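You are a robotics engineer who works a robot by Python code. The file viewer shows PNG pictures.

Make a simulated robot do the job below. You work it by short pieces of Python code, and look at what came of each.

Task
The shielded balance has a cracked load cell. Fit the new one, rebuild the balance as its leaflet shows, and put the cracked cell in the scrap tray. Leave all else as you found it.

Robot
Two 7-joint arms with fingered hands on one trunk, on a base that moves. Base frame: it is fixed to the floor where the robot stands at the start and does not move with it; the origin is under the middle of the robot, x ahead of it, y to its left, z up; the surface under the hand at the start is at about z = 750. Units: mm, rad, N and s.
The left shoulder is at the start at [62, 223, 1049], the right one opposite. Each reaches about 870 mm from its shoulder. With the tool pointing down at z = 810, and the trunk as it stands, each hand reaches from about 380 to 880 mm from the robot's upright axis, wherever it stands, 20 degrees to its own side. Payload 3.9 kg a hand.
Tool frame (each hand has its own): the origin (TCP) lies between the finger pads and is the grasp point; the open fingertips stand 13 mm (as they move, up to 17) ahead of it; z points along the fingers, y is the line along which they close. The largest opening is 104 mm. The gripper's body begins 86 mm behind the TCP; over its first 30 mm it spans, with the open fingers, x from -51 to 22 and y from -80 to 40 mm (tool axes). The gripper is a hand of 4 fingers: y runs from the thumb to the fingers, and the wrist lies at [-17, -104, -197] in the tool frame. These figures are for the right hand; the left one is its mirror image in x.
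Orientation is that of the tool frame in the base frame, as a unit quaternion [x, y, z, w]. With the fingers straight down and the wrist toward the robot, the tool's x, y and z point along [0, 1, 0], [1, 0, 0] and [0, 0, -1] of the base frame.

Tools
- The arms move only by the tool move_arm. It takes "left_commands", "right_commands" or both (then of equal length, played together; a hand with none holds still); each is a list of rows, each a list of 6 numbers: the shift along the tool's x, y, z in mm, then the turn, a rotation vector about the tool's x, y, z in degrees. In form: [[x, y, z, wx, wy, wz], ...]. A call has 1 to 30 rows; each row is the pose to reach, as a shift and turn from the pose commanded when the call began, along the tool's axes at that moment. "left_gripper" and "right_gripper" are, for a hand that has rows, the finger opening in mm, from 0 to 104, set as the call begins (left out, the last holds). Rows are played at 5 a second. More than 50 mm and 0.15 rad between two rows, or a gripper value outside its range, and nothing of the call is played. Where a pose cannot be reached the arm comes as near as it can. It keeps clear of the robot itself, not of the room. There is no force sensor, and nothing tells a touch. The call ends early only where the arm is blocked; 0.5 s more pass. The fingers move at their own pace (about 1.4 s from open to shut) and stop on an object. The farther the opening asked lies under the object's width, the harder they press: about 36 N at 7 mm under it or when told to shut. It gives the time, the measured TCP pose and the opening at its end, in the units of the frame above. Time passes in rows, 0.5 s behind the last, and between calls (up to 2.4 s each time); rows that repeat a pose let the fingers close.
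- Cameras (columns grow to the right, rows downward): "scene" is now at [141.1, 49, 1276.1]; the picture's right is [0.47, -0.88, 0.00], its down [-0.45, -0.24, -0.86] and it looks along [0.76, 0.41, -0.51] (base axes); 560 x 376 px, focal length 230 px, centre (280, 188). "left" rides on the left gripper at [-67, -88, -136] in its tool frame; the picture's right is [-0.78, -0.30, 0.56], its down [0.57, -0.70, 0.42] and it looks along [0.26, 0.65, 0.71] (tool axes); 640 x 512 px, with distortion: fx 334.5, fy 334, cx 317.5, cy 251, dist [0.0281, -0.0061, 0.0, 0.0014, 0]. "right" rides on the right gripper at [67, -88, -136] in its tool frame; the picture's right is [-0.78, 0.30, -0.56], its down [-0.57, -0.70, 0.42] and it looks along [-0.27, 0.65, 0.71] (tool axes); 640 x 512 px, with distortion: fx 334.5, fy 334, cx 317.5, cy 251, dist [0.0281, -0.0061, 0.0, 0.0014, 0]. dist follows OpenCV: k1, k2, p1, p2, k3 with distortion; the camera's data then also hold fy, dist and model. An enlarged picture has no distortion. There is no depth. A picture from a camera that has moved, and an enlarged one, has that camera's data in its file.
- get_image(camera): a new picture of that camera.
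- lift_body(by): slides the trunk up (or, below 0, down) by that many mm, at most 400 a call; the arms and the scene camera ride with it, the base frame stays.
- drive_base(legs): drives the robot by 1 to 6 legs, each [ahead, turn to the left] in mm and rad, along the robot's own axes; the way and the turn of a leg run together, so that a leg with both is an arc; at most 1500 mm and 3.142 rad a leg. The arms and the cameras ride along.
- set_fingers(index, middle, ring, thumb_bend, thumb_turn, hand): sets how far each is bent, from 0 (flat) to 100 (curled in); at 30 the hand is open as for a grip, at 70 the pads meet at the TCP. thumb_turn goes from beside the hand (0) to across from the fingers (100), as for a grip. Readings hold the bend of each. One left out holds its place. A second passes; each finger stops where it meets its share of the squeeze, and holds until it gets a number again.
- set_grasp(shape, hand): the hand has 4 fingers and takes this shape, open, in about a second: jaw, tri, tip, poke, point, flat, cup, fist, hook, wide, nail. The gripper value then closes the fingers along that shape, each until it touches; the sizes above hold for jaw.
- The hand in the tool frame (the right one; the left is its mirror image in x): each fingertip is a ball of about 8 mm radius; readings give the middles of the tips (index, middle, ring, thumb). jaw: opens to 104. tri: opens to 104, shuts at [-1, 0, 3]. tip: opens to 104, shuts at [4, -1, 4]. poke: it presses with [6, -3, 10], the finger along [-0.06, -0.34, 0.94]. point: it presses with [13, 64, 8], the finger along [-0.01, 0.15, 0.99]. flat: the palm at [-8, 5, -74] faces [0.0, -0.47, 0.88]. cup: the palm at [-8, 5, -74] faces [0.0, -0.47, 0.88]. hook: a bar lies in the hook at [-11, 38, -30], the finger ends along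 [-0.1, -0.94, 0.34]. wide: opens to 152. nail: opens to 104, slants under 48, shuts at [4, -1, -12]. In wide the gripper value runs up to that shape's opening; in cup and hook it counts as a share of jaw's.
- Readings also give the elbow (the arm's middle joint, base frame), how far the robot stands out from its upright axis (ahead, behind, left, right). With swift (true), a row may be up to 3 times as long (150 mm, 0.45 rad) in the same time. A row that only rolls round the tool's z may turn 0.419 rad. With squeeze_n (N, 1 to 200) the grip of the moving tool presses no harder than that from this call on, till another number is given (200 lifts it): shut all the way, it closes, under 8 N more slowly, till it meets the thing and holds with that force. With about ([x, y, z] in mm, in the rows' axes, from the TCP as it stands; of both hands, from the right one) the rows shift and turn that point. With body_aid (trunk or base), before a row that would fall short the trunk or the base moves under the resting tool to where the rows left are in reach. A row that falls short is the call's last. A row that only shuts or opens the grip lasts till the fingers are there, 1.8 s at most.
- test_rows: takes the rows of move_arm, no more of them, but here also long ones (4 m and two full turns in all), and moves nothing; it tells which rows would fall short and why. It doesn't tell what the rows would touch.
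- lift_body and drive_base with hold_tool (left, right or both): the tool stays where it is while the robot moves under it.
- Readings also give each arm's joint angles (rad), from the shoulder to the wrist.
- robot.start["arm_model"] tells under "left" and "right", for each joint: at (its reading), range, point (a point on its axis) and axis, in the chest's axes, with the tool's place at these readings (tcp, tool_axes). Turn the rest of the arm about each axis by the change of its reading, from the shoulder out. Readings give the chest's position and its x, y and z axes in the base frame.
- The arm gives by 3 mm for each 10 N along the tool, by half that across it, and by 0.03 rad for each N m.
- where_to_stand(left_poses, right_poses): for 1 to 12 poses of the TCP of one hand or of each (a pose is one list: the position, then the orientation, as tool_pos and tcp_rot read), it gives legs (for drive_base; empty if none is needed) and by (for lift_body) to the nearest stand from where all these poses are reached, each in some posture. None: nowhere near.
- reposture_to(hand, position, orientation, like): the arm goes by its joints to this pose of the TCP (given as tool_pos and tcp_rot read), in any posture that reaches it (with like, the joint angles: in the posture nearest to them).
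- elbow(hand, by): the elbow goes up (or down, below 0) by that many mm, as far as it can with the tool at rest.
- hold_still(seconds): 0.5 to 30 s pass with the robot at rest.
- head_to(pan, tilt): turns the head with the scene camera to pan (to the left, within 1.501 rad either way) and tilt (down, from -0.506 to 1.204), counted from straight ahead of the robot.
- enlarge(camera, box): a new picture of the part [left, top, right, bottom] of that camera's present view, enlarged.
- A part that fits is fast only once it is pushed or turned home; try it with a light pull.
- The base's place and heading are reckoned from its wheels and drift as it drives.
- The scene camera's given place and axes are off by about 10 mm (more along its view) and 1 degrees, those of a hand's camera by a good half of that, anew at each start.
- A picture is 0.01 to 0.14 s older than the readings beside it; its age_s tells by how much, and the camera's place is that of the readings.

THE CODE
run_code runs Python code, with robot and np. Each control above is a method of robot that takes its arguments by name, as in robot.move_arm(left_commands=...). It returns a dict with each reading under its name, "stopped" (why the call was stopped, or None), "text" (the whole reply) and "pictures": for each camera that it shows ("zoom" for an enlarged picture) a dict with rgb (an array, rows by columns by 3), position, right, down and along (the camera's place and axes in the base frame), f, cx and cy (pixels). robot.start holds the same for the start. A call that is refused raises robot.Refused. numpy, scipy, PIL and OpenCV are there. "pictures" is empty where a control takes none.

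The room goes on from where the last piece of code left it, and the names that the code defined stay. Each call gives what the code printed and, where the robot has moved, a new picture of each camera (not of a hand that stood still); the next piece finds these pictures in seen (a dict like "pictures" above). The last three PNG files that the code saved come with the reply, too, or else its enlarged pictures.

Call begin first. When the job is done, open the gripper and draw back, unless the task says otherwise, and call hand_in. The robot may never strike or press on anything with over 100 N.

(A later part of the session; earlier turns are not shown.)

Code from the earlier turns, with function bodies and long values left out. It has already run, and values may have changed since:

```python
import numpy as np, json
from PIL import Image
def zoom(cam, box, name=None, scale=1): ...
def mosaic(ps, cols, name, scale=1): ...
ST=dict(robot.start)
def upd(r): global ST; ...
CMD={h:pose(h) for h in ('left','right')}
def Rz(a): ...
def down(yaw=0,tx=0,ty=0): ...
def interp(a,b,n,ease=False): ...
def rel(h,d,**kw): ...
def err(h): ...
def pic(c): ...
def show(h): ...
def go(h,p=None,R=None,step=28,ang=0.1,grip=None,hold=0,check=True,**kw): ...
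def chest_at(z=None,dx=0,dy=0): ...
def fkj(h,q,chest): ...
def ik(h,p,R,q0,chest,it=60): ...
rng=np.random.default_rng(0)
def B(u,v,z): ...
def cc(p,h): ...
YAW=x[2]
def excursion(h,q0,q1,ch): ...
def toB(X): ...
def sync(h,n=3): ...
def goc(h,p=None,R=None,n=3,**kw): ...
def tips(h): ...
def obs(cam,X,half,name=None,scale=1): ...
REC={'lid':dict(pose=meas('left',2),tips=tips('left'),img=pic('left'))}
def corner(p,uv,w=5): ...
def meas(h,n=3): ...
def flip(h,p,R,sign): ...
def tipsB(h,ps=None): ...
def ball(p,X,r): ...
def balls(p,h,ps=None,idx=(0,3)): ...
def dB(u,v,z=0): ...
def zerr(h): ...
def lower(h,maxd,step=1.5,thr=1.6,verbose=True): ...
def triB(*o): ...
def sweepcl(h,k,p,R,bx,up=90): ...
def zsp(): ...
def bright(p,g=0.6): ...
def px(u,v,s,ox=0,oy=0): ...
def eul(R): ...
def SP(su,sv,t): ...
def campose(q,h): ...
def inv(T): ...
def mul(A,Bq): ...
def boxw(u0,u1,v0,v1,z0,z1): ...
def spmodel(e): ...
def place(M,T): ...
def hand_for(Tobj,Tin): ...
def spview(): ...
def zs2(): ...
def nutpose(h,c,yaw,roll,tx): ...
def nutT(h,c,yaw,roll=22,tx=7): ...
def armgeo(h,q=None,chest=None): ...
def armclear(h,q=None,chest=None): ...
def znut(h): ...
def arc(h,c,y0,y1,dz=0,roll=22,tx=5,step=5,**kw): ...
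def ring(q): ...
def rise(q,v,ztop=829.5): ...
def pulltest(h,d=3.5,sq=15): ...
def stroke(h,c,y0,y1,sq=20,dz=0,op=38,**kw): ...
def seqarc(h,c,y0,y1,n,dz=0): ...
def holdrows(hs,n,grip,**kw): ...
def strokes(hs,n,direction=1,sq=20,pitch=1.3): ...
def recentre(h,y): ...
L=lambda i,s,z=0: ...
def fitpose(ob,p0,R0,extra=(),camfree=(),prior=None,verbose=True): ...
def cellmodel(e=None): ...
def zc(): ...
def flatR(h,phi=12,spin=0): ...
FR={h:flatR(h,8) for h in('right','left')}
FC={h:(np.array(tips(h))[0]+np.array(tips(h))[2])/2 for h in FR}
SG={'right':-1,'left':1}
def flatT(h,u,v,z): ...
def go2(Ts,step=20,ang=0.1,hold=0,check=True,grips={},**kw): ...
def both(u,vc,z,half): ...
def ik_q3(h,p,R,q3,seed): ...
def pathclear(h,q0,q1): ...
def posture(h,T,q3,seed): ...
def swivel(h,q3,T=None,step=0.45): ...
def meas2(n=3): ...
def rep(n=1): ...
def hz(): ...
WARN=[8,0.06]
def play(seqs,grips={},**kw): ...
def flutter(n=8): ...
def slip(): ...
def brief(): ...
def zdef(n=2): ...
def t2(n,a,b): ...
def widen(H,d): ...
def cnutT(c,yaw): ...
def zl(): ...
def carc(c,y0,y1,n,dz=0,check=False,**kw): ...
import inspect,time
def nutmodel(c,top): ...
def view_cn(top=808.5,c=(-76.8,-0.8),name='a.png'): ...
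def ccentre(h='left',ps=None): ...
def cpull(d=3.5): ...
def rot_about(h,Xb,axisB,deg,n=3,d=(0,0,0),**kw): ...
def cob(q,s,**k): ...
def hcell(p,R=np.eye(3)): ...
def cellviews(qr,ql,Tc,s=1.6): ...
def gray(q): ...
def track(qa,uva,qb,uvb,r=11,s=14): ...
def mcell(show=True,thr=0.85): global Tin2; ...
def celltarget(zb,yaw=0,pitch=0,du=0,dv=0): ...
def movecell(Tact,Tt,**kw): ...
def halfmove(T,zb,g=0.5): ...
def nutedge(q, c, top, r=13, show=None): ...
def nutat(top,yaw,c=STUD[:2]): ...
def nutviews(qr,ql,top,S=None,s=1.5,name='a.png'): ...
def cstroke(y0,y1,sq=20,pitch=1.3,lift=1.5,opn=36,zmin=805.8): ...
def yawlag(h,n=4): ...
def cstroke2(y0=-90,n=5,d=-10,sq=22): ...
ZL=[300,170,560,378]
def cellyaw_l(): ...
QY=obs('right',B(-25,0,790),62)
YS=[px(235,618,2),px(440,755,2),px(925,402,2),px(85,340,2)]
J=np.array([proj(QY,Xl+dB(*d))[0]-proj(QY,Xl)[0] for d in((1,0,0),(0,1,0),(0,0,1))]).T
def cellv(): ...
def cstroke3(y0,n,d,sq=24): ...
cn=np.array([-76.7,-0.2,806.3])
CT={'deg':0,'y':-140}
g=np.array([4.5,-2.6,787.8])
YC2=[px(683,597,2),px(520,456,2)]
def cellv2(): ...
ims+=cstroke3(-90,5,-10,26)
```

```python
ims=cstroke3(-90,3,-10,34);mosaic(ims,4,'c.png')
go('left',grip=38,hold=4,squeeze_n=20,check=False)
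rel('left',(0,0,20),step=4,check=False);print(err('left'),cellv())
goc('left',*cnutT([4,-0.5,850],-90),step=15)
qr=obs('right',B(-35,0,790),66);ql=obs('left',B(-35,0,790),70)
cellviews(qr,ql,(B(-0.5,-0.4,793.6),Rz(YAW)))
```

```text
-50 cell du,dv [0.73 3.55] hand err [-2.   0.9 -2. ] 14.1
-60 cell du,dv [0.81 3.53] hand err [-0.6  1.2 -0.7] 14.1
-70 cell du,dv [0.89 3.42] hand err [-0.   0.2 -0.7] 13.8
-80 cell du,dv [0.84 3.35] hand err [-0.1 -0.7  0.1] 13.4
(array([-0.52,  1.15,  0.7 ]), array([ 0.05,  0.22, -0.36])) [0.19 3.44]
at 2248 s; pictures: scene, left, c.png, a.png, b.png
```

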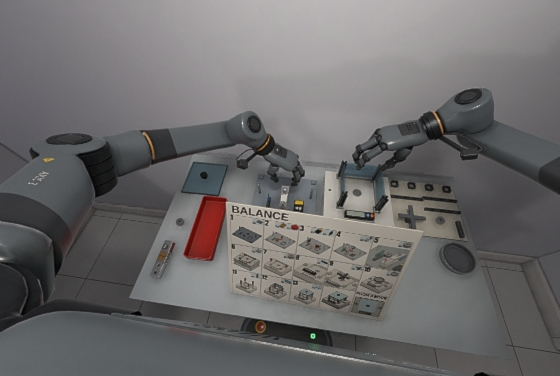

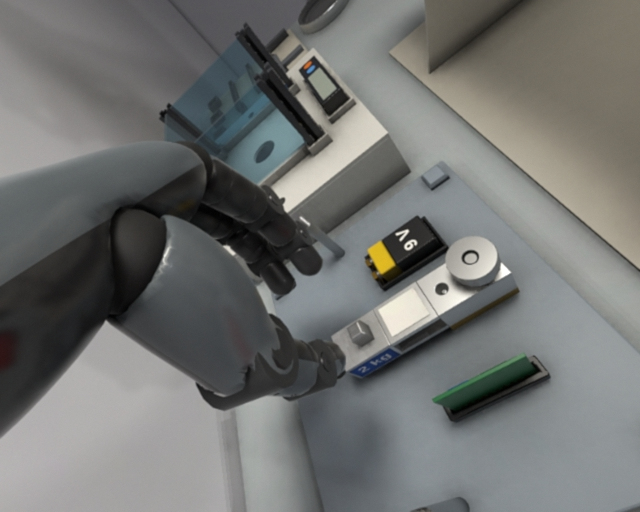

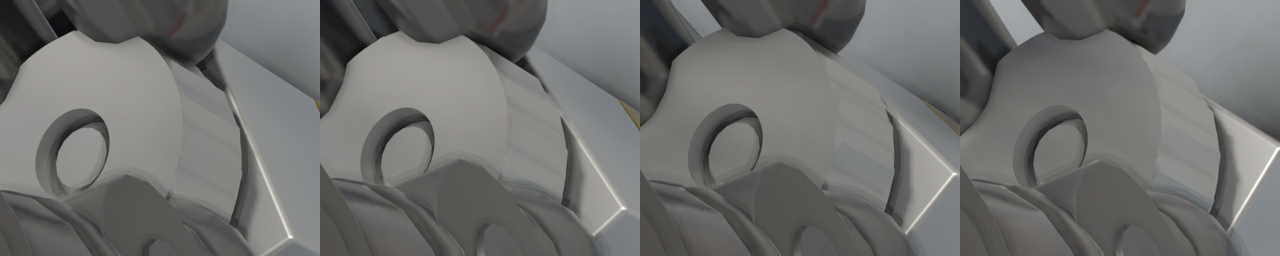

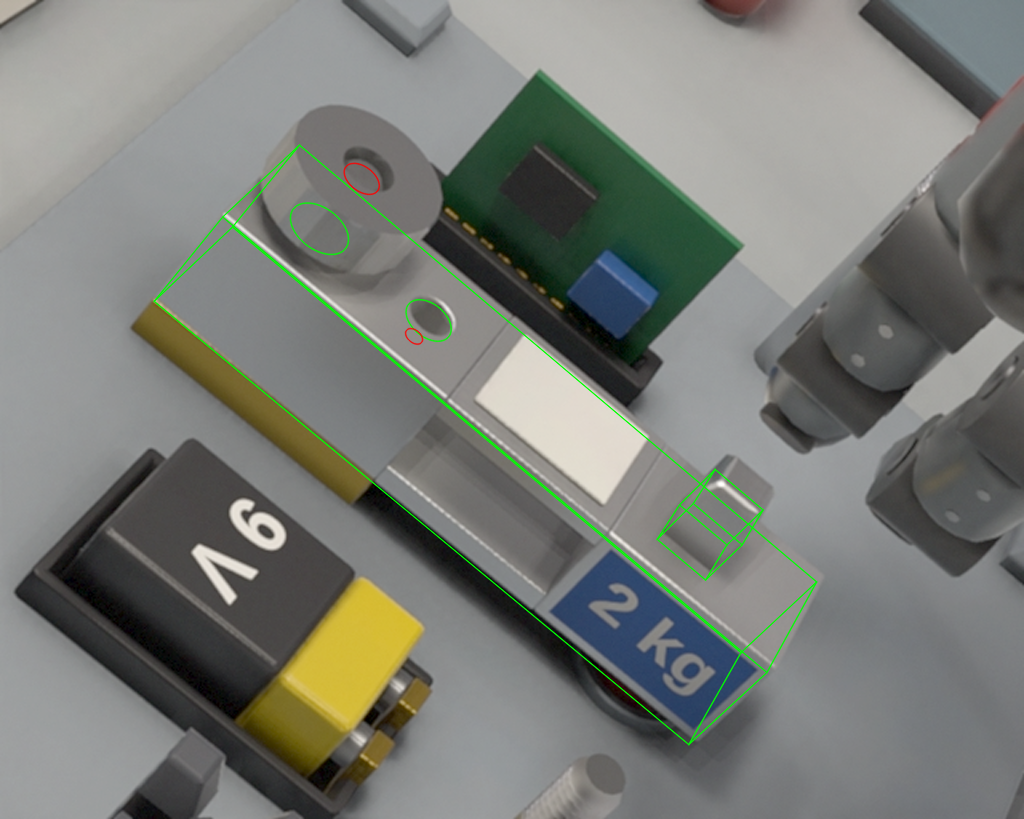

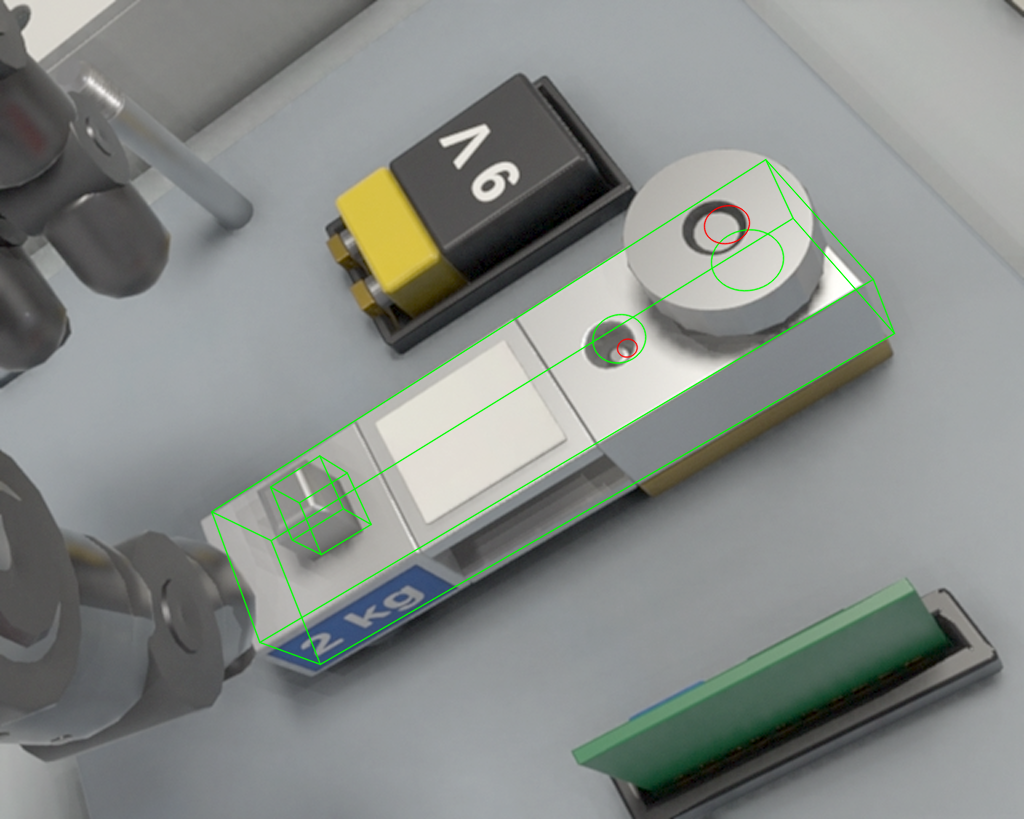

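```python
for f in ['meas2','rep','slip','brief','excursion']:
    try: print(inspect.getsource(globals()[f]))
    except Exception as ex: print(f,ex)
def desc(x):
    if isinstance(x,dict): return {k:desc(v) for k,v in x.items() if k not in('rgb',)} if 'rgb' not in x else 'IMG'
    if isinstance(x,tuple) and len(x)==2 and getattr(x[1],'shape',None)==(3,3): return 'T',toB(x[0]).round(1).tolist()
    if isinstance(x,(list,tuple)): return [desc(v) for v in x]
    return x
print(desc(REC['house']));print(desc(REC['house_park']))
print(FR,FC,SG,WARN)
import linecache
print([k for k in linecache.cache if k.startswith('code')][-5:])
```

```text
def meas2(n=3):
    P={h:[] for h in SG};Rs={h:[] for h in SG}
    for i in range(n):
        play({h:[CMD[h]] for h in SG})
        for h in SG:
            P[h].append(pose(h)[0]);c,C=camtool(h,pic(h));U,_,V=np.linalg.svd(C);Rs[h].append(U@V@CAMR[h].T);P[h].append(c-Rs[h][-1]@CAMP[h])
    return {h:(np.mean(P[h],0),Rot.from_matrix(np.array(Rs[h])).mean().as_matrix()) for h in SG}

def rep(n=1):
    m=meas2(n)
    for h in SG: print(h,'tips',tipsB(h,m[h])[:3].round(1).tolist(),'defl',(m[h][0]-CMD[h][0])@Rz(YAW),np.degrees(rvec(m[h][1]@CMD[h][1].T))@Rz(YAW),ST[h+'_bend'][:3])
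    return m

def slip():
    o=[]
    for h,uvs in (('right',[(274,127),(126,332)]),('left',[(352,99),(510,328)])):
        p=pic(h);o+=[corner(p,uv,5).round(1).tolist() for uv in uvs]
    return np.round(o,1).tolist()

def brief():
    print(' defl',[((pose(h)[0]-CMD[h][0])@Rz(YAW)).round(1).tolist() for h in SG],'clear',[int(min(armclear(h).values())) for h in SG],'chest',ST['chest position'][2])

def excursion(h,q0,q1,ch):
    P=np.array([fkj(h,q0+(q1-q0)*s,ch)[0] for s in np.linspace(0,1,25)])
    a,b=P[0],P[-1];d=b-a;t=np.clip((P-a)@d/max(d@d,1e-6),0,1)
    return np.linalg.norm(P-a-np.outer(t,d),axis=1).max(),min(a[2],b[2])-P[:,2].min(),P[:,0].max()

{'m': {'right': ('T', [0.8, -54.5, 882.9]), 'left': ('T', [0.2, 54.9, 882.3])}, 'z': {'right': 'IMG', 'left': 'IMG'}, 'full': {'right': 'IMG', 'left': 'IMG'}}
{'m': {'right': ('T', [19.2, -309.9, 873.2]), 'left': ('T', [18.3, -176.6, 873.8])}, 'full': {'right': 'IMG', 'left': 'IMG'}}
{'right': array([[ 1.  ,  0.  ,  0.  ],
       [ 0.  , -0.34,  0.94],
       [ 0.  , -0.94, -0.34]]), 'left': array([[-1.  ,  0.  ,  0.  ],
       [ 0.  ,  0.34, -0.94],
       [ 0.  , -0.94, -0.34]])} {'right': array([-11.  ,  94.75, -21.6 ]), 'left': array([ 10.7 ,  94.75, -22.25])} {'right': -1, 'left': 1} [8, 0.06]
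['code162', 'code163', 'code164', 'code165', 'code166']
at 2248 s; pictures: none, as the robot has not moved
```

```python
ks=[k for k in linecache.cache if k.startswith('code')]
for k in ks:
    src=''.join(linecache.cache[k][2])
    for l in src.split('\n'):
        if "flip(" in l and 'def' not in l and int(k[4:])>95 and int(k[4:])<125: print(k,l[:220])
go('left',B(-10,120,960),down(YAW-90),step=25)
go('left',B(-10,200,1060),down(YAW-80),step=25);show('left')
go('right',B(-60,-380,1130),down(YAW+65),step=28);show('right')
def flipplan(h,p,R,sign):
    ch=chest_at();q0=np.array(ST[h+'_joint angles']);c=[]
    for d in range(12):
        s=q0+rng.normal(0,0.25,7)*(d>0);s[6]=sign*2.1;s[4]=-0.6 if sign>0 else -1.6
        q=ik(h,np.array(p,float),R,s,ch)
        if q is not None and np.sign(q[6])==sign and q[5]>0: c.append((np.abs(q-q0)[:4].sum()+excursion(h,q0,q,ch)[0]/50,q))
    q=min(c,key=lambda t:t[0])[1];P=np.array([toB(fkj(h,q0+(q-q0)*s,ch)[0]) for s in np.linspace(0,1,7)])
    print(h,q.round(2),np.round(excursion(h,q0,q,ch)),pathclear(h,q0,q));print(P.round().tolist());return q
flipplan('right',*flatT('right',-60,-380,1050),-1);flipplan('left',*flatT('left',-20,220,1000),-1)
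```

```text
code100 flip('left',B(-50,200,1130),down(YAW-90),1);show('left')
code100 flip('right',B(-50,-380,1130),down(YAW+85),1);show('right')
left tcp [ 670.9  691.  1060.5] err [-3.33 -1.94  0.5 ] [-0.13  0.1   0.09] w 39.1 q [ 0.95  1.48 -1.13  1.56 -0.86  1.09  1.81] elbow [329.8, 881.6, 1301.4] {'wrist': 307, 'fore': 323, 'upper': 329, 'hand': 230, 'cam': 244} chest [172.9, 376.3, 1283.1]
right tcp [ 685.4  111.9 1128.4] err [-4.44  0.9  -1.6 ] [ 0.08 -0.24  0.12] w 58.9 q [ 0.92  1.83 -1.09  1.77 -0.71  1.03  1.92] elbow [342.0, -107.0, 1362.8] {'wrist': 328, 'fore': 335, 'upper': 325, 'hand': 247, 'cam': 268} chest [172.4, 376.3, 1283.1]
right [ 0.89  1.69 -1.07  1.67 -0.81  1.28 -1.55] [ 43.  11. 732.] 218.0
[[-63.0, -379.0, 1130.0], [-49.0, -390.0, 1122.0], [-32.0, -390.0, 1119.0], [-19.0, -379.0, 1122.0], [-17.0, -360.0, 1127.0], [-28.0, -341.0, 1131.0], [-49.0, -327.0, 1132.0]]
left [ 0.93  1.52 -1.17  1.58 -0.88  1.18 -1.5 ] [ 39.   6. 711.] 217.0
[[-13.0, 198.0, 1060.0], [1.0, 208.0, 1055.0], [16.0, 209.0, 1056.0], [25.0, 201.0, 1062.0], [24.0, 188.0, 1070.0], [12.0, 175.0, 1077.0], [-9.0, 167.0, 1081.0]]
at 2254 s; pictures: scene, right, left
```

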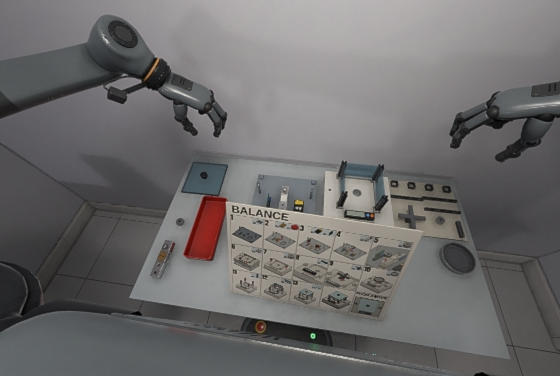

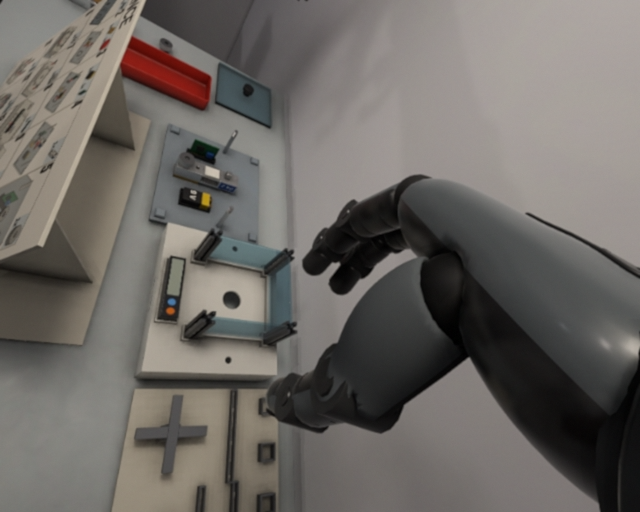

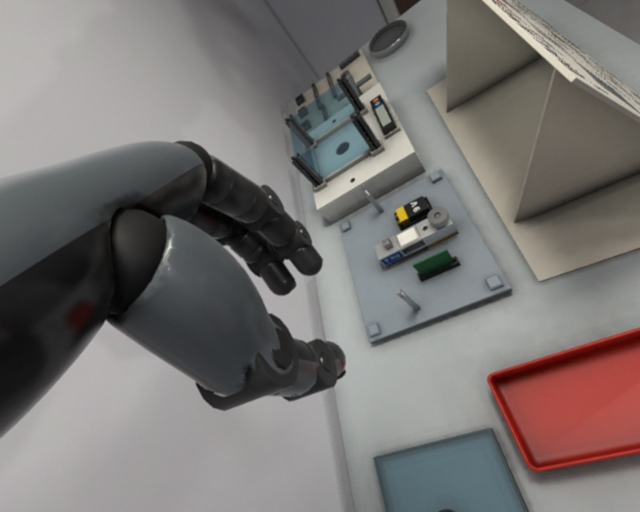

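```python
go('left',B(-50,200,1085),down(YAW-80),step=25)
flip('right',*flatT('right',-60,-380,1050),-1);show('right')
flip('left',*flatT('left',-50,220,1010),-1);show('left')
for h in ('right','left'):
    sync(h,1);go(h,grip=60,squeeze_n=200,check=False)
    upd(robot.set_grasp(shape='flat',hand=h))
upd(robot.hold_still(seconds=1.5))
for h in SG: print(h,ST[h+'_bend'],tips(h));sync(h,1)
# check the way down to the parked housing
ch=chest_at()
for h in SG:
    q=np.array(ST[h+'_joint angles']);T0=CMD[h]
    for T in (both(8,-243,990,135)[h],both(8,-243,860,121)[h],both(8,-243,792,121)[h]):
        cl=[]
        for S in interp(T0,T,10):
            q=ik(h,S[0],S[1],q,ch);cl.append(min(armclear(h,q,ch).values()))
        print(h,q.round(2),min(cl));T0=T
```

```text
flip [ 0.9   1.7  -1.09  1.67 -0.8   1.27 -1.55] [ 43.  11. 732.]
right tcp [ 695.9  164.4 1131.7] err [ 1.06 -0.21  0.06] [0.09 0.04 0.28] w 59.4 q [ 0.82  1.68 -1.    1.66 -0.83  1.29 -1.54] elbow [372.0, -104.4, 1333.7] {'wrist': 311, 'fore': 319, 'upper': 323, 'hand': 218, 'cam': 332} chest [173.0, 378.7, 1286.0]
flip [ 0.92  1.63 -1.18  1.72 -0.85  1.13 -1.49] [ 41.  10. 678.]
left tcp [ 649.2  657.8 1092.6] err [0.33 1.26 1.18] [0.06 0.25 0.08] w 39.1 q [ 0.85  1.62 -1.09  1.71 -0.87  1.16 -1.47] elbow [290.0, 889.8, 1319.7] {'wrist': 296, 'fore': 322, 'upper': 336, 'hand': 208, 'cam': 317} chest [173.0, 378.6, 1286.1]
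right [0.0, 0.0, 0.0, 70.0, 1.0] [[17.4, 95.8, -24.4], [-10.7, 105.9, -19.7], [-38.1, 96.7, -24.6], [40.7, 56.3, -46.6]]
left [1.0, 0.0, 0.0, 70.0, 1.0] [[-16.8, 94.7, -23.4], [11.2, 106.1, -20.2], [39.4, 97.5, -22.5], [-41.3, 56.5, -47.6]]
right [ 0.93  1.4  -1.13  1.35 -0.91  1.29 -1.61] 216.0
right [ 0.8   1.2  -1.2   1.2  -0.94  1.12 -1.74] 181.0
right [ 0.75  1.06 -1.23  1.03 -0.94  1.07 -1.85] 181.0
left [ 1.27  0.74 -1.28  1.4  -1.27  1.   -0.8 ] 169.0
left [ 1.11  0.57 -1.36  1.19 -1.33  0.85 -0.95] 115.0
left [ 1.01  0.46 -1.38  1.02 -1.31  0.79 -1.1 ] 68.0
at 2269 s; pictures: scene, right, left
```

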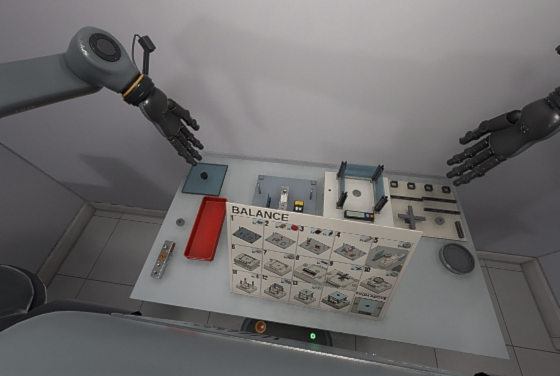

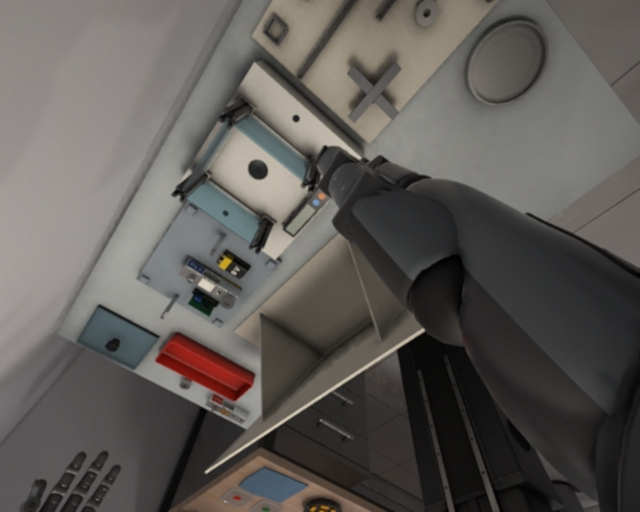

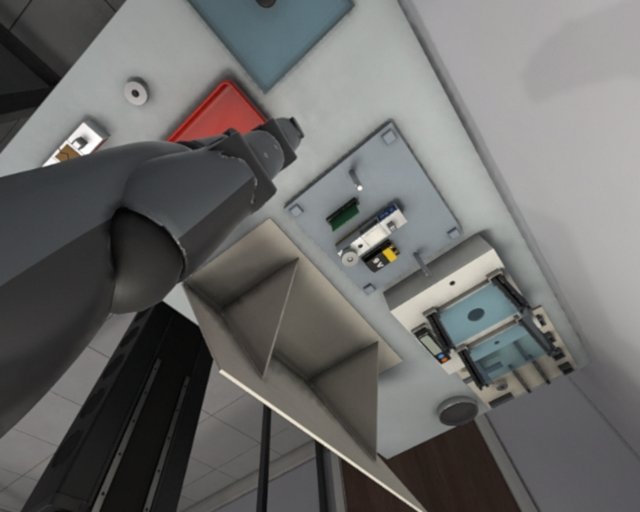

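```python
go2({'left':flatT('left',0,60,1000),'right':flatT('right',-20,-410,1010)});brief()
go2(both(8,-243,990,135));brief();show('left');show('right')
CMD.update(meas2(2))
go2(both(8,-243,900,123),step=12);brief();CMD.update(meas2(2))
go2(both(8,-243,845,120),step=8,hold=1);brief();show('left');rep(2)
```

```text
defl [[1.4, -0.1, -0.3], [-1.5, -1.1, 0.9]] clear [229, 186] chest 1289.1
 defl [[-0.2, -2.0, -1.3], [-0.8, -4.2, 0.7]] clear [224, 192] chest 1289.1
left tcp [ 743.1  332.9 1072.1] err [-0.32 -4.25  0.68] [ 0.08 -0.14 -0.07] w 96.1 q [ 1.27  0.74 -1.27  1.4  -1.29  1.   -0.8 ] elbow [490.4, 743.7, 1261.2] {'wrist': 244, 'fore': 205, 'upper': 233, 'hand': 192, 'cam': 310} chest [172.4, 377.1, 1289.1]
right tcp [ 762.2  172.2 1070.3] err [ 0.02 -2.05 -1.34] [0.18 0.08 0.03] w 96.0 q [ 0.91  1.39 -1.11  1.33 -0.92  1.3  -1.61] elbow [438.6, -75.7, 1282.8] {'wrist': 299, 'fore': 288, 'upper': 297, 'hand': 224, 'cam': 340} chest [172.4, 377.1, 1289.1]
 defl [[0.8, 1.3, -0.1], [0.4, 0.9, -0.2]] clear [186, 139] chest 1289.1
 defl [[1.0, 0.5, -1.4], [0.6, 2.8, -1.0]] clear [182, 102] chest 1289.1
left tcp [745.4 325.1 925.4] err [ 0.29  2.85 -1.02] [ 0.07 -0.07  0.03] w 96.1 q [ 1.07  0.54 -1.35  1.15 -1.34  0.84 -0.99] elbow [486.6, 706.9, 1186.3] {'wrist': 150, 'fore': 102, 'upper': 152, 'hand': 151, 'cam': 251} chest [171.9, 377.4, 1289.1]
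right tips [[36.2, -366.3, 843.8], [8.1, -365.3, 832.8], [-19.3, -366.7, 843.2]] defl [ 0.18  0.26 -1.45] [-0.36  0.17 -0.09] [0.0, 0.0, 0.0]
left tips [[36.0, -119.7, 845.2], [8.0, -118.7, 833.3], [-20.2, -119.4, 842.2]] defl [ 0.25  2.11 -0.41] [ 0.14 -0.1  -0.1 ] [1.0, 0.0, 0.0]
at 2280 s; pictures: scene, right, left
```

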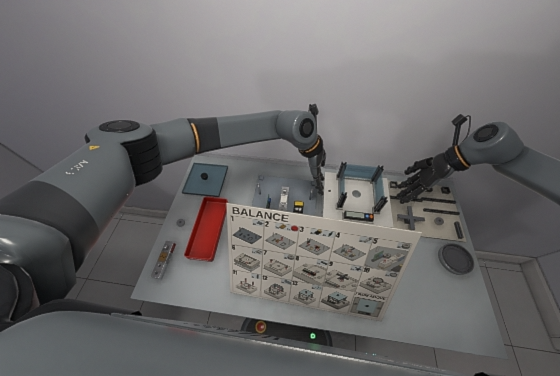

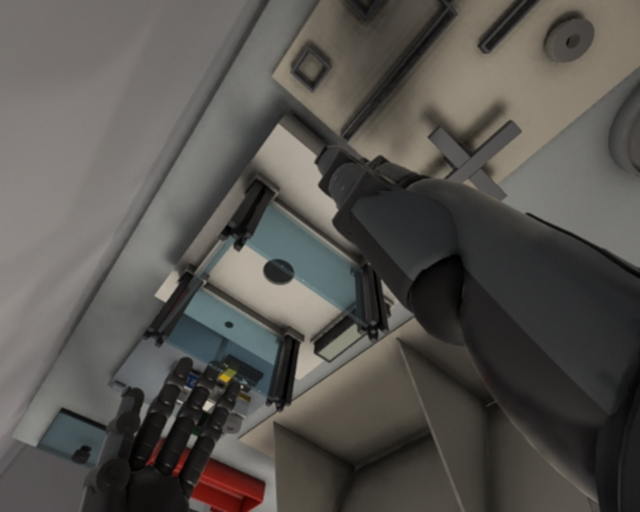

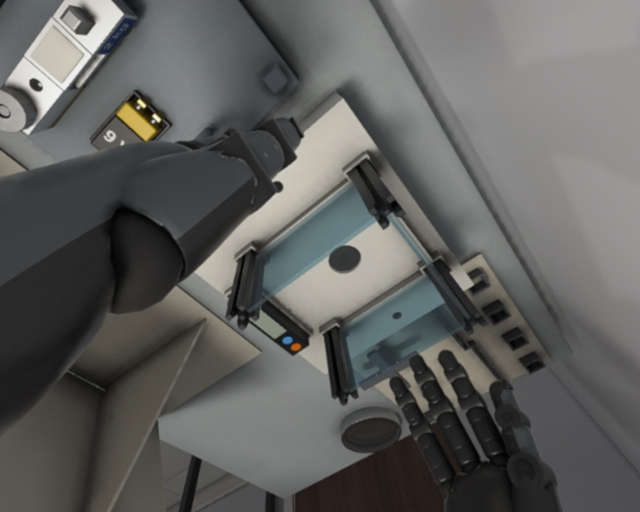

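```python
CMD.update(meas2(3))
go2(both(8,-243,792,120),step=6,hold=1);brief();CMD.update(meas2(3))
go2(both(8,-243,791,119),step=2,hold=1,check=False);m=rep(2)
for h in SG: print(h,toB(m[h][0]).round(1),toB(REC['house_park']['m'][h][0]).round(1))
WARN[:]=[20,0.09]
for half in (112,105,97.5):
    go2(both(8,-243,791,half),step=1.5,hold=1,check=False);print(half);rep(1)
print(slip())
H0=hz();mosaic([REC['house']['z']['right'],REC['house']['z']['left'],H0['right'],H0['left']],2,'a.png')
```

```text
defl [[2.5, 1.8, 1.0], [-1.1, -1.2, 0.1]] clear [178, 65] chest 1289.1
right tips [[36.7, -365.0, 789.5], [8.6, -364.0, 778.4], [-18.8, -365.4, 788.6]] defl [ 0.17 -0.15 -1.36] [ 0.13 -0.08 -0.03] [0.0, 0.0, 0.0]
left tips [[35.2, -124.5, 791.3], [7.2, -123.6, 779.6], [-21.0, -124.4, 788.7]] defl [ 0.2  -1.19  0.19] [-0.25  0.34 -0.03] [1.0, 0.0, 0.0]
right [  19.2 -309.4  871.3] [  19.2 -309.9  873.2]
left [  18.9 -178.5  872.6] [  18.3 -176.6  873.8]
112
right tips [[35.0, -359.1, 791.0], [6.3, -358.3, 779.7], [-20.5, -359.5, 790.1]] defl [-1.39 -1.07 -0.01] [ 0.03 -0.05 -0.08] [0.0, 0.0, 0.0]
left tips [[36.4, -129.8, 790.8], [8.8, -129.6, 779.4], [-19.2, -126.9, 788.2]] defl [ 1.25  1.92 -1.09] [ 0.1   0.29 -0.09] [0.0, 0.0, 0.0]
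105
right tips [[34.5, -357.9, 791.6], [7.0, -358.0, 781.0], [-20.4, -357.9, 790.9]] defl [-0.9  -5.89 -0.02] [-0.98 -0.06 -0.02] [0.0, 0.0, 0.0]
left tips [[35.7, -130.2, 790.7], [8.9, -130.9, 779.1], [-18.7, -129.5, 789.8]] defl [ 1.16  4.32 -1.22] [ 1.02  0.29 -0.05] [0.0, 0.0, 0.0]
97.5
right tips [[34.0, -357.4, 791.9], [5.9, -357.3, 779.7], [-22.0, -357.9, 789.1]] defl [ -1.82 -10.68  -2.13] [-2.43 -0.02 -0.39] [0.0, 0.0, 0.0]
left tips [[36.8, -130.0, 789.5], [8.3, -130.5, 779.1], [-18.8, -130.0, 789.5]] defl [ 1.08  9.14 -3.05] [ 2.54  0.3  -0.06] [0.0, 0.0, 0.0]
[[274.0, 127.0], [122.4, 331.2], [348.7, 98.2], [507.3, 327.6]]
at 2293 s; pictures: scene, right, left, a.png
```

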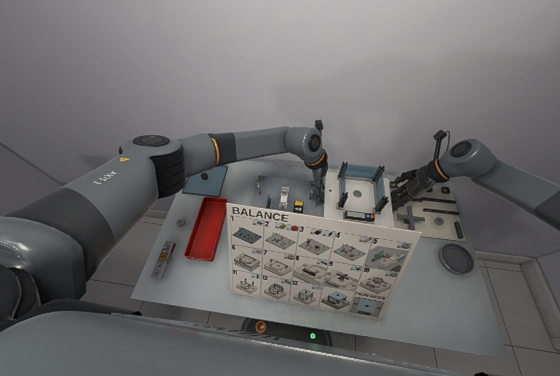

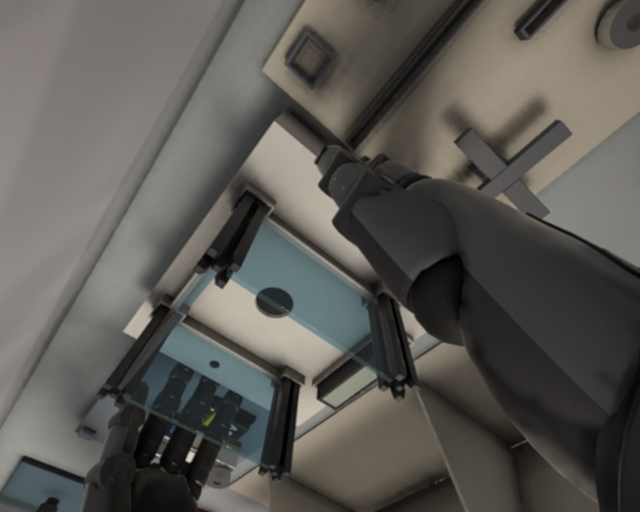

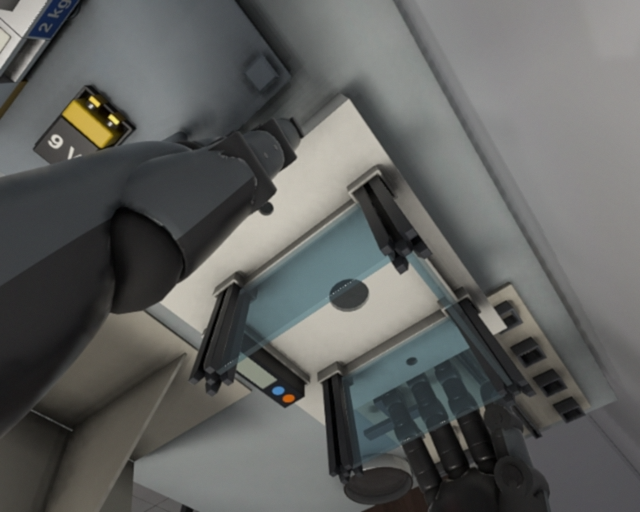

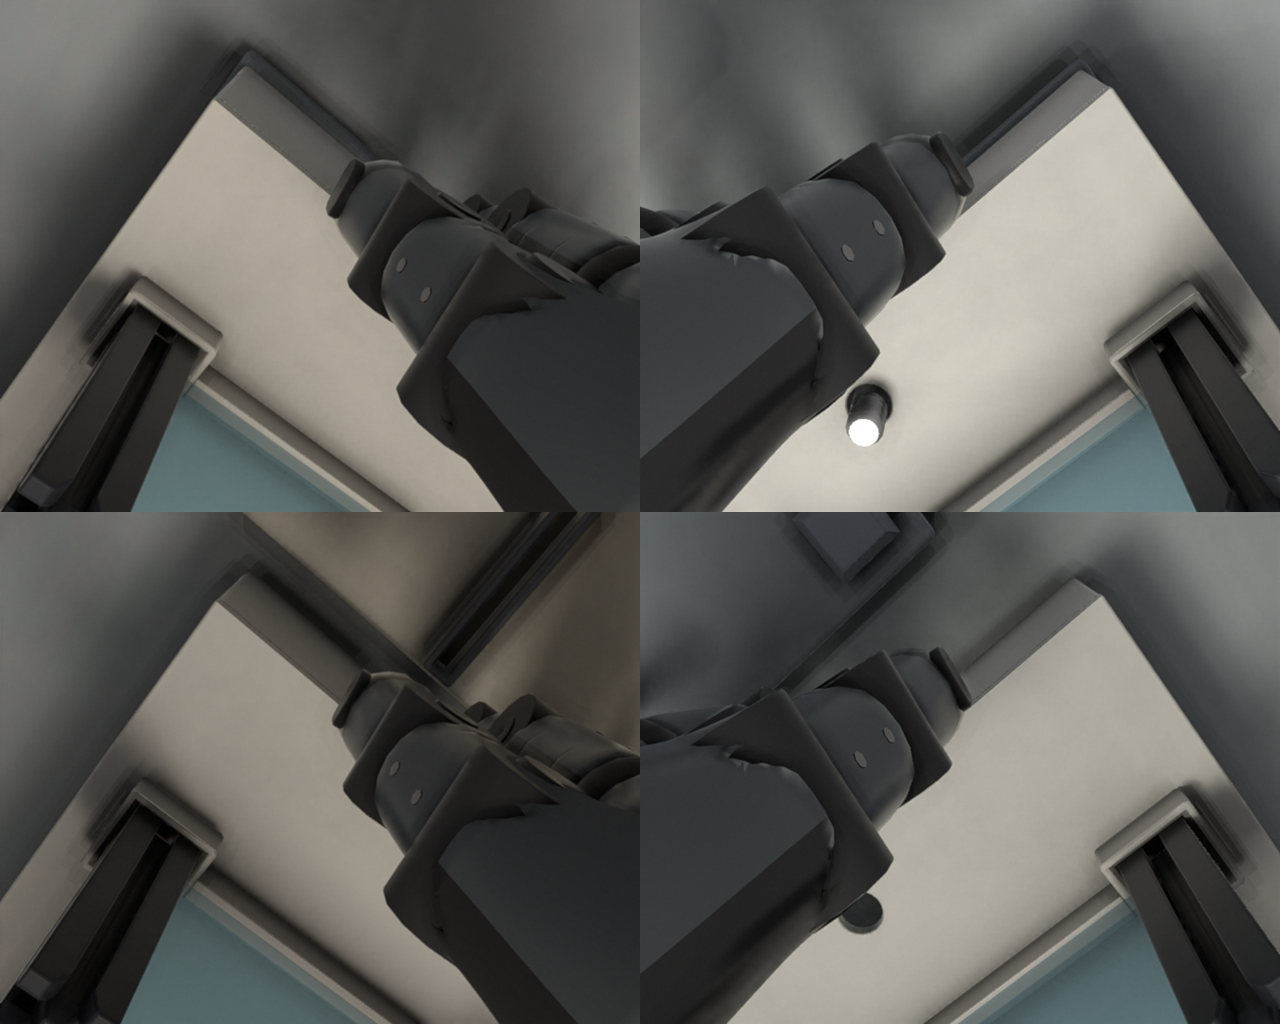

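```python
HALF=97.5
def slip():
    o=[]
    for h,uvs in (('right',[(274,121),(123,331)]),('left',[(349,98),(507,328)])):
        p=pic(h);o+=[corner(p,uv,5).round(1).tolist() for uv in uvs]
    return np.round(o,1).tolist()
print(slip())
for z in (799,812,845,886):
    go2(both(8,-243,z,HALF),step=3,hold=1,check=False);print(z,slip());rep(1)
brief()
```

```text
[[273.5, 120.3], [122.4, 331.2], [348.7, 98.2], [507.3, 327.6]]
799 [[273.5, 120.6], [121.7, 330.4], [348.6, 98.6], [506.8, 327.4]]
right tips [[36.0, -358.1, 798.4], [7.6, -357.7, 786.5], [-20.3, -357.7, 797.0]] defl [ -0.67 -10.92  -3.4 ] [-2.51 -0.22 -0.18] [0.0, 0.0, 0.0]
left tips [[38.4, -132.4, 795.9], [10.6, -131.0, 784.1], [-16.4, -130.4, 794.5]] defl [ 3.11  8.84 -5.89] [ 2.42  0.15 -0.15] [0.0, 0.0, 0.0]
812 [[272.7, 122.3], [121.8, 331.6], [348.4, 98.5], [508.3, 329.1]]
right tips [[34.1, -358.3, 811.8], [7.1, -358.1, 800.0], [-20.9, -357.1, 809.8]] defl [ -0.74 -11.9   -3.38] [-2.58  0.09 -0.09] [1.0, 0.0, 0.0]
left tips [[38.2, -130.6, 809.2], [10.9, -131.5, 799.0], [-17.8, -129.5, 808.2]] defl [ 2.61  9.27 -5.35] [ 2.57  0.08 -0.23] [0.0, 0.0, 0.0]
845 [[274.1, 119.3], [122.2, 327.8], [349.4, 99.7], [507.3, 327.6]]
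right tips [[34.7, -358.6, 845.7], [7.2, -356.6, 834.9], [-20.7, -357.1, 843.8]] defl [ -0.97 -10.57  -1.82] [-2.46 -0.22 -0.2 ] [0.0, 0.0, 0.0]
left tips [[38.6, -130.1, 842.1], [11.5, -131.6, 831.0], [-16.7, -131.7, 841.9]] defl [ 3.8   9.43 -5.14] [ 2.43  0.33 -0.31] [0.0, 0.0, 1.0]
886 [[271.5, 122.6], [124.5, 328.9], [344.9, 93.8], [506.9, 323.4]]
right tips [[35.7, -358.0, 887.6], [8.1, -357.5, 875.8], [-20.0, -358.8, 885.0]] defl [ -0.37 -11.52  -2.22] [-2.36 -0.19 -0.13] [0.0, 0.0, 0.0]
left tips [[37.4, -128.9, 881.9], [9.3, -130.9, 872.3], [-18.7, -130.0, 882.0]] defl [ 1.83  8.98 -4.97] [ 2.39  0.48 -0.4 ] [0.0, 0.0, 0.0]
 defl [[0.4, -11.4, -2.4], [2.1, 9.2, -5.6]] clear [176, 136] chest 1288.9
at 2306 s; pictures: scene, right, left
```

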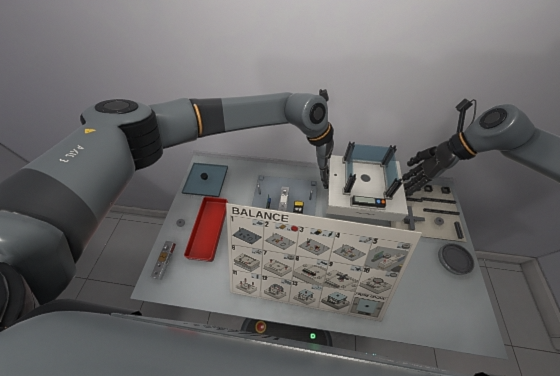

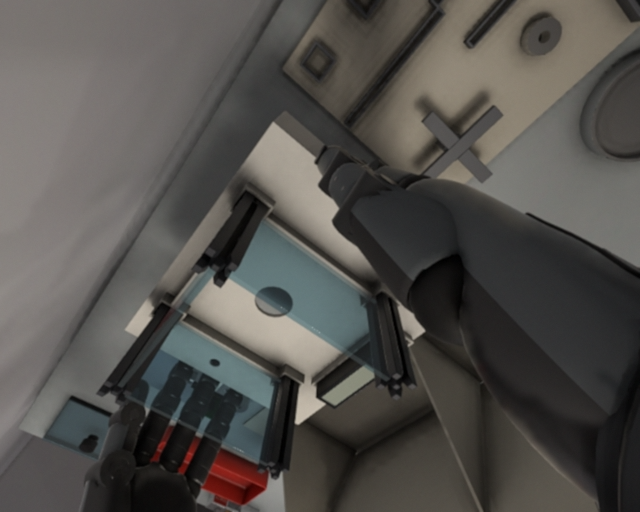

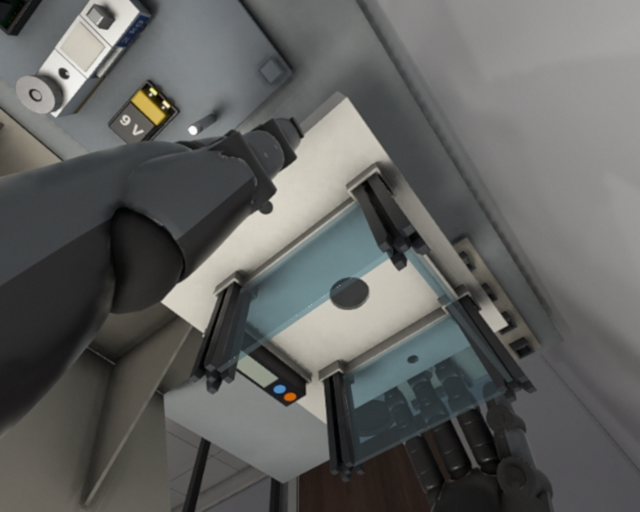

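```python
OFF={'right':np.zeros(3),'left':np.array([0,0,2.5])}
def both2(u,vc,z,half): return {h:flatT(h,u+OFF[h][0],vc+SG[h]*half+OFF[h][1],z+OFF[h][2]) for h in SG}
go2(both2(8,-243,889,HALF),step=2,hold=1,check=False)
for s in (0.75,0.5,0.25,0):
    go2(both2(-12+20*s,-243*s,889,HALF),step=7,hold=1);print(s,slip());brief()
    assert min(min(armclear(h).values()) for h in SG)>40
rep(2);show('right');show('left')
FR_={h:cc(pic(h),h) for h in SG}
mosaic([bright(REC['house']['full']['right']),bright(REC['house']['full']['left']),bright(FR_['right']),bright(FR_['left'])],2,'a.png',1.4)
```

```text
0.75 [[273.8, 119.0], [120.2, 328.0], [349.2, 99.4], [503.4, 326.5]]
 defl [[-0.9, -11.5, -1.7], [3.8, 11.0, -6.0]] clear [158, 148] chest 1288.9
0.5 [[274.1, 119.2], [120.3, 328.1], [348.7, 98.9], [503.3, 325.2]]
 defl [[-2.0, -10.7, -3.4], [1.2, 11.6, -5.2]] clear [150, 143] chest 1288.3
0.25 [[273.8, 119.5], [121.5, 331.9], [348.3, 99.1], [507.2, 323.8]]
 defl [[-0.7, -12.0, -3.6], [0.4, 8.6, -5.9]] clear [145, 136] chest 1288.3
0 [[274.0, 121.0], [119.1, 331.9], [349.0, 98.0], [504.7, 327.1]]
 defl [[-2.3, -8.6, -3.7], [1.1, 10.6, -5.3]] clear [137, 133] chest 1288.3
right tips [[14.0, -113.7, 889.2], [-14.6, -112.9, 876.6], [-42.3, -113.9, 887.7]] defl [-1.85 -9.75 -2.92] [-2.49  0.1   0.2 ] [0.0, 0.0, 0.0]
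left tips [[16.6, 113.2, 890.0], [-10.2, 113.3, 877.9], [-38.6, 114.7, 888.0]] defl [ 1.92 11.25 -4.34] [ 2.3   0.3  -0.07] [0.0, 0.0, 0.0]
right tcp [710.8 441.  967.5] err [ 0.07 -9.71 -3.14] [-2.28 -0.35  0.25] w 96.1 q [ 1.06  0.89 -1.33  1.47 -1.3   0.91 -1.02] elbow [521.1, 23.9, 1224.9] {'wrist': 165, 'fore': 138, 'upper': 196, 'hand': 137, 'cam': 248} chest [173.5, 377.8, 1288.3]
left tcp [701.3 550.6 968.2] err [ 0.88 11.51 -4.72] [ 2.27  0.56 -0.05] w 0.2 q [ 0.89  1.16 -1.22  1.51 -1.17  0.98 -1.28] elbow [377.9, 849.9, 1237.1] {'wrist': 176, 'fore': 208, 'upper': 294, 'hand': 134, 'cam': 246} chest [173.5, 377.8, 1288.3]
at 2319 s; pictures: scene, right, left, a.png
```

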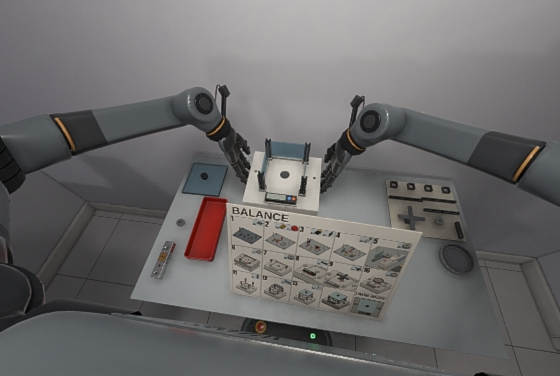

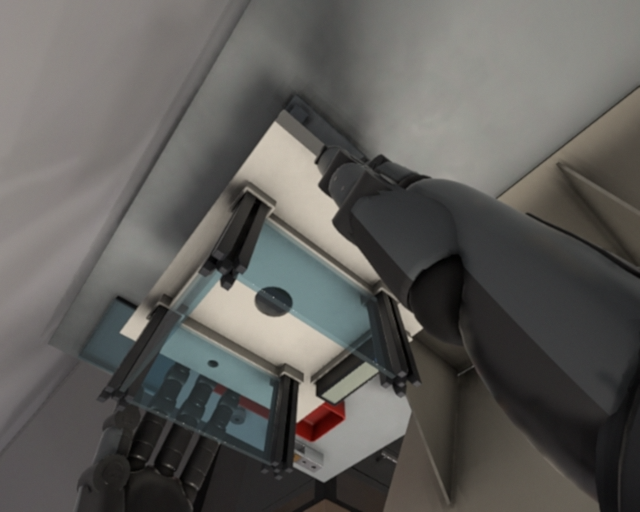

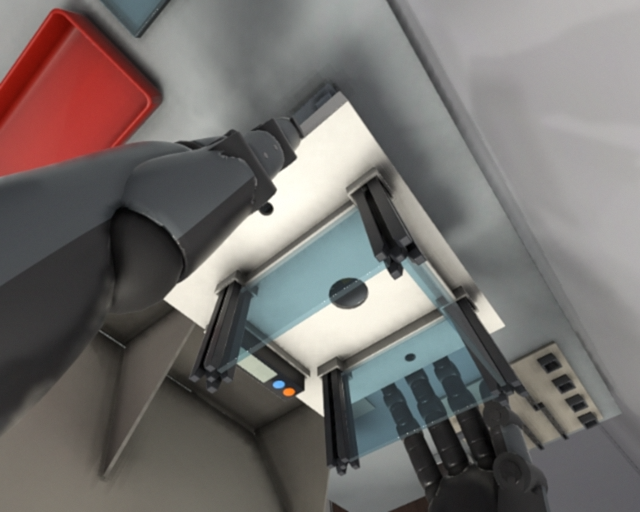

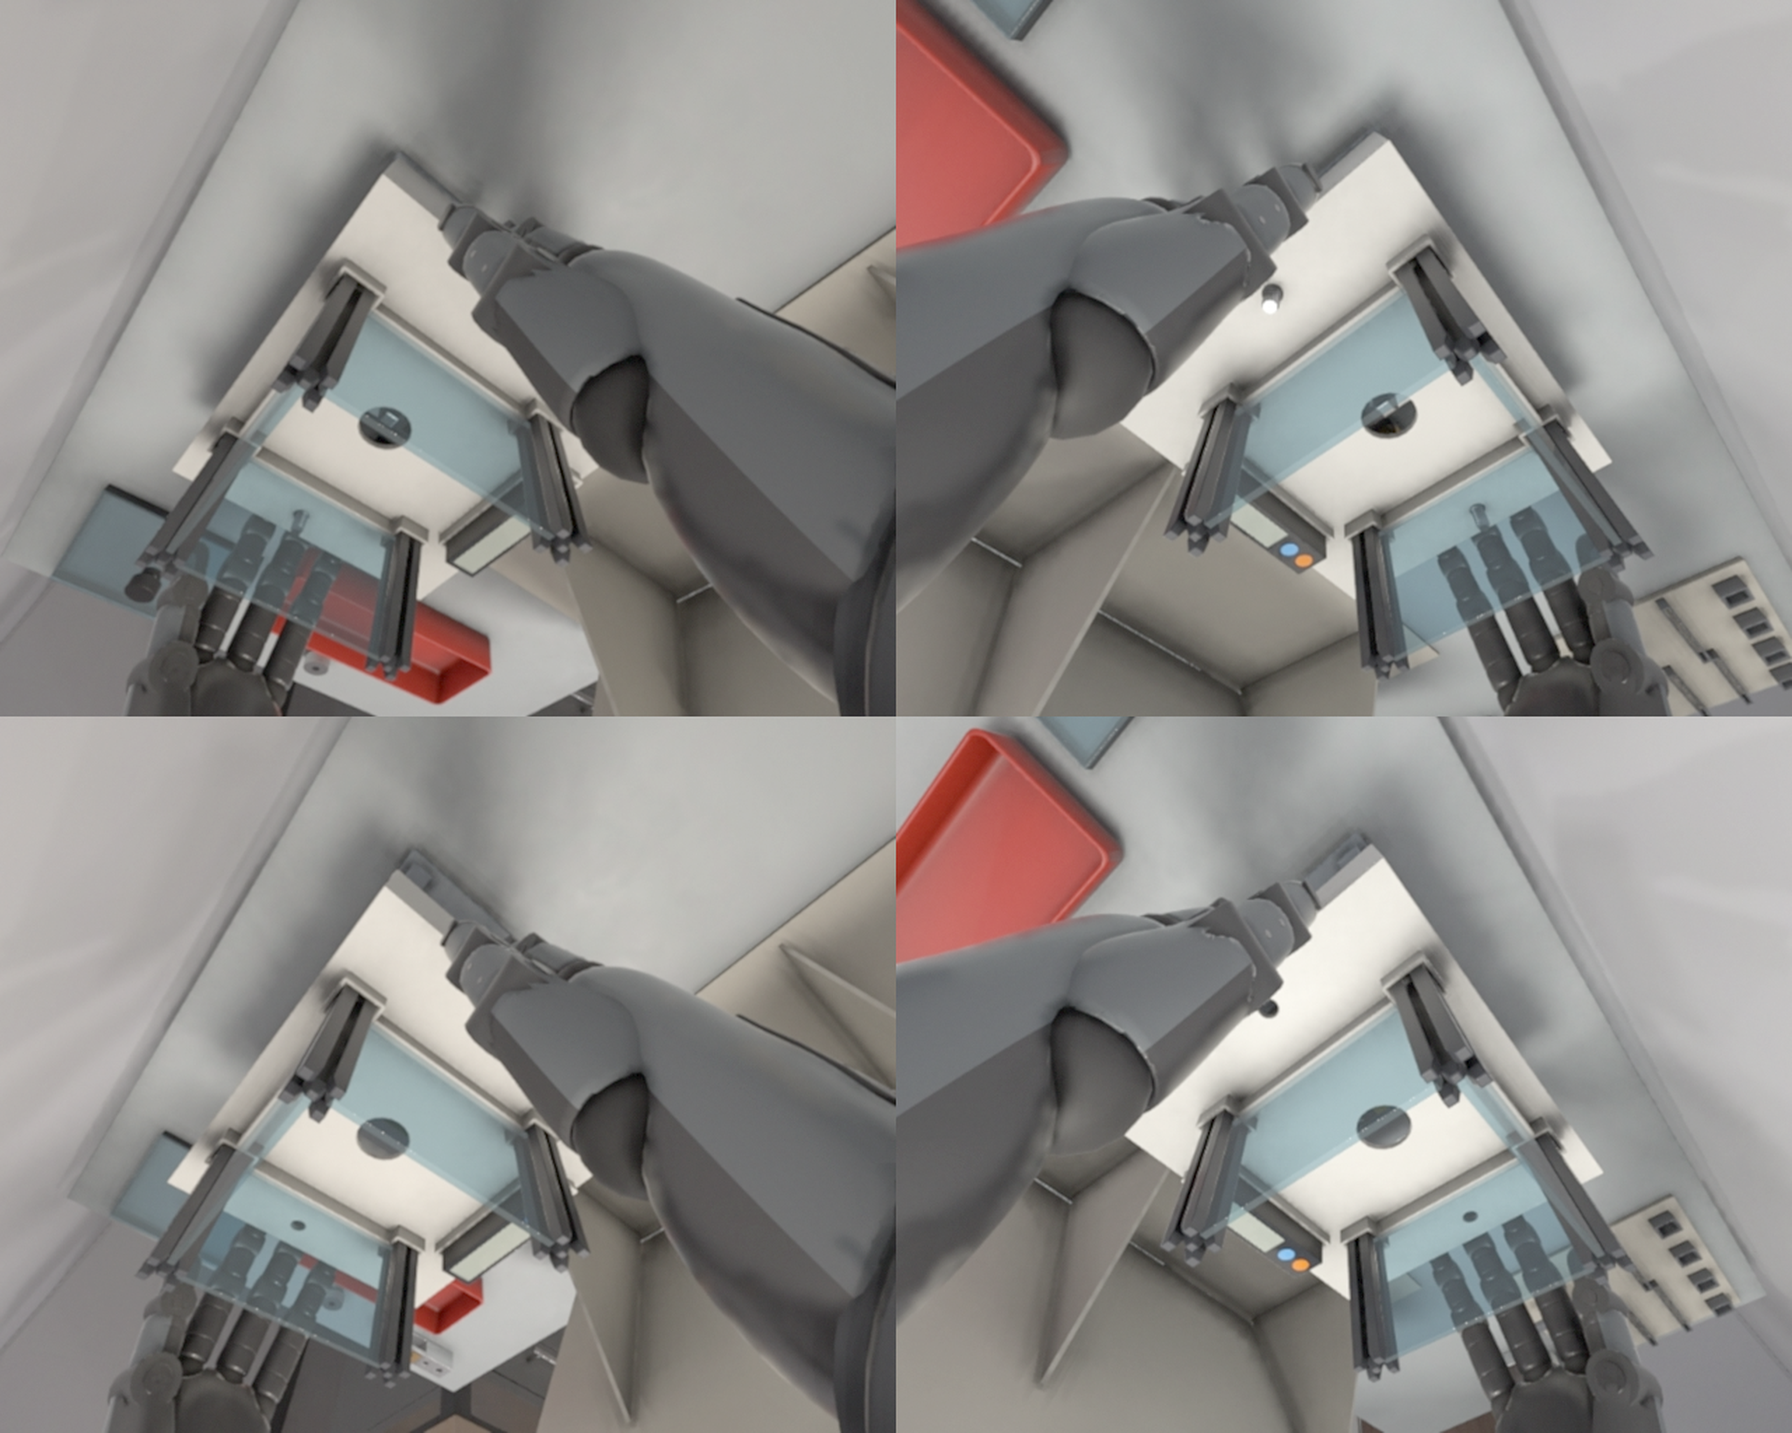

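```python
RF=REC['house']['full']
for h,n in(('right','a.png'),('left','b.png')):
    Image.fromarray(bright(RF[h],0.7)['rgb']).resize((1600,1280),Image.BICUBIC).save(n)
    print(h,toB(campose(RF[h],h)[0]).round(1),toB(REC['house']['m'][h][0]).round(1),'dist' in RF[h],{k:v for k,v in RF[h].items() if k!='rgb'}.keys())
```

```text
right [ -0.1 -55.  882.1] [  0.8 -54.5 882.9] True dict_keys(['position', 'right', 'down', 'along', 'f', 'cx', 'cy', 'fy', 'dist', 'model', 'age_s'])
left [ -0.2  55.6 882.9] [  0.2  54.9 882.3] True dict_keys(['position', 'right', 'down', 'along', 'f', 'cx', 'cy', 'fy', 'dist', 'model', 'age_s'])
at 2319 s; pictures: a.png, b.png
```

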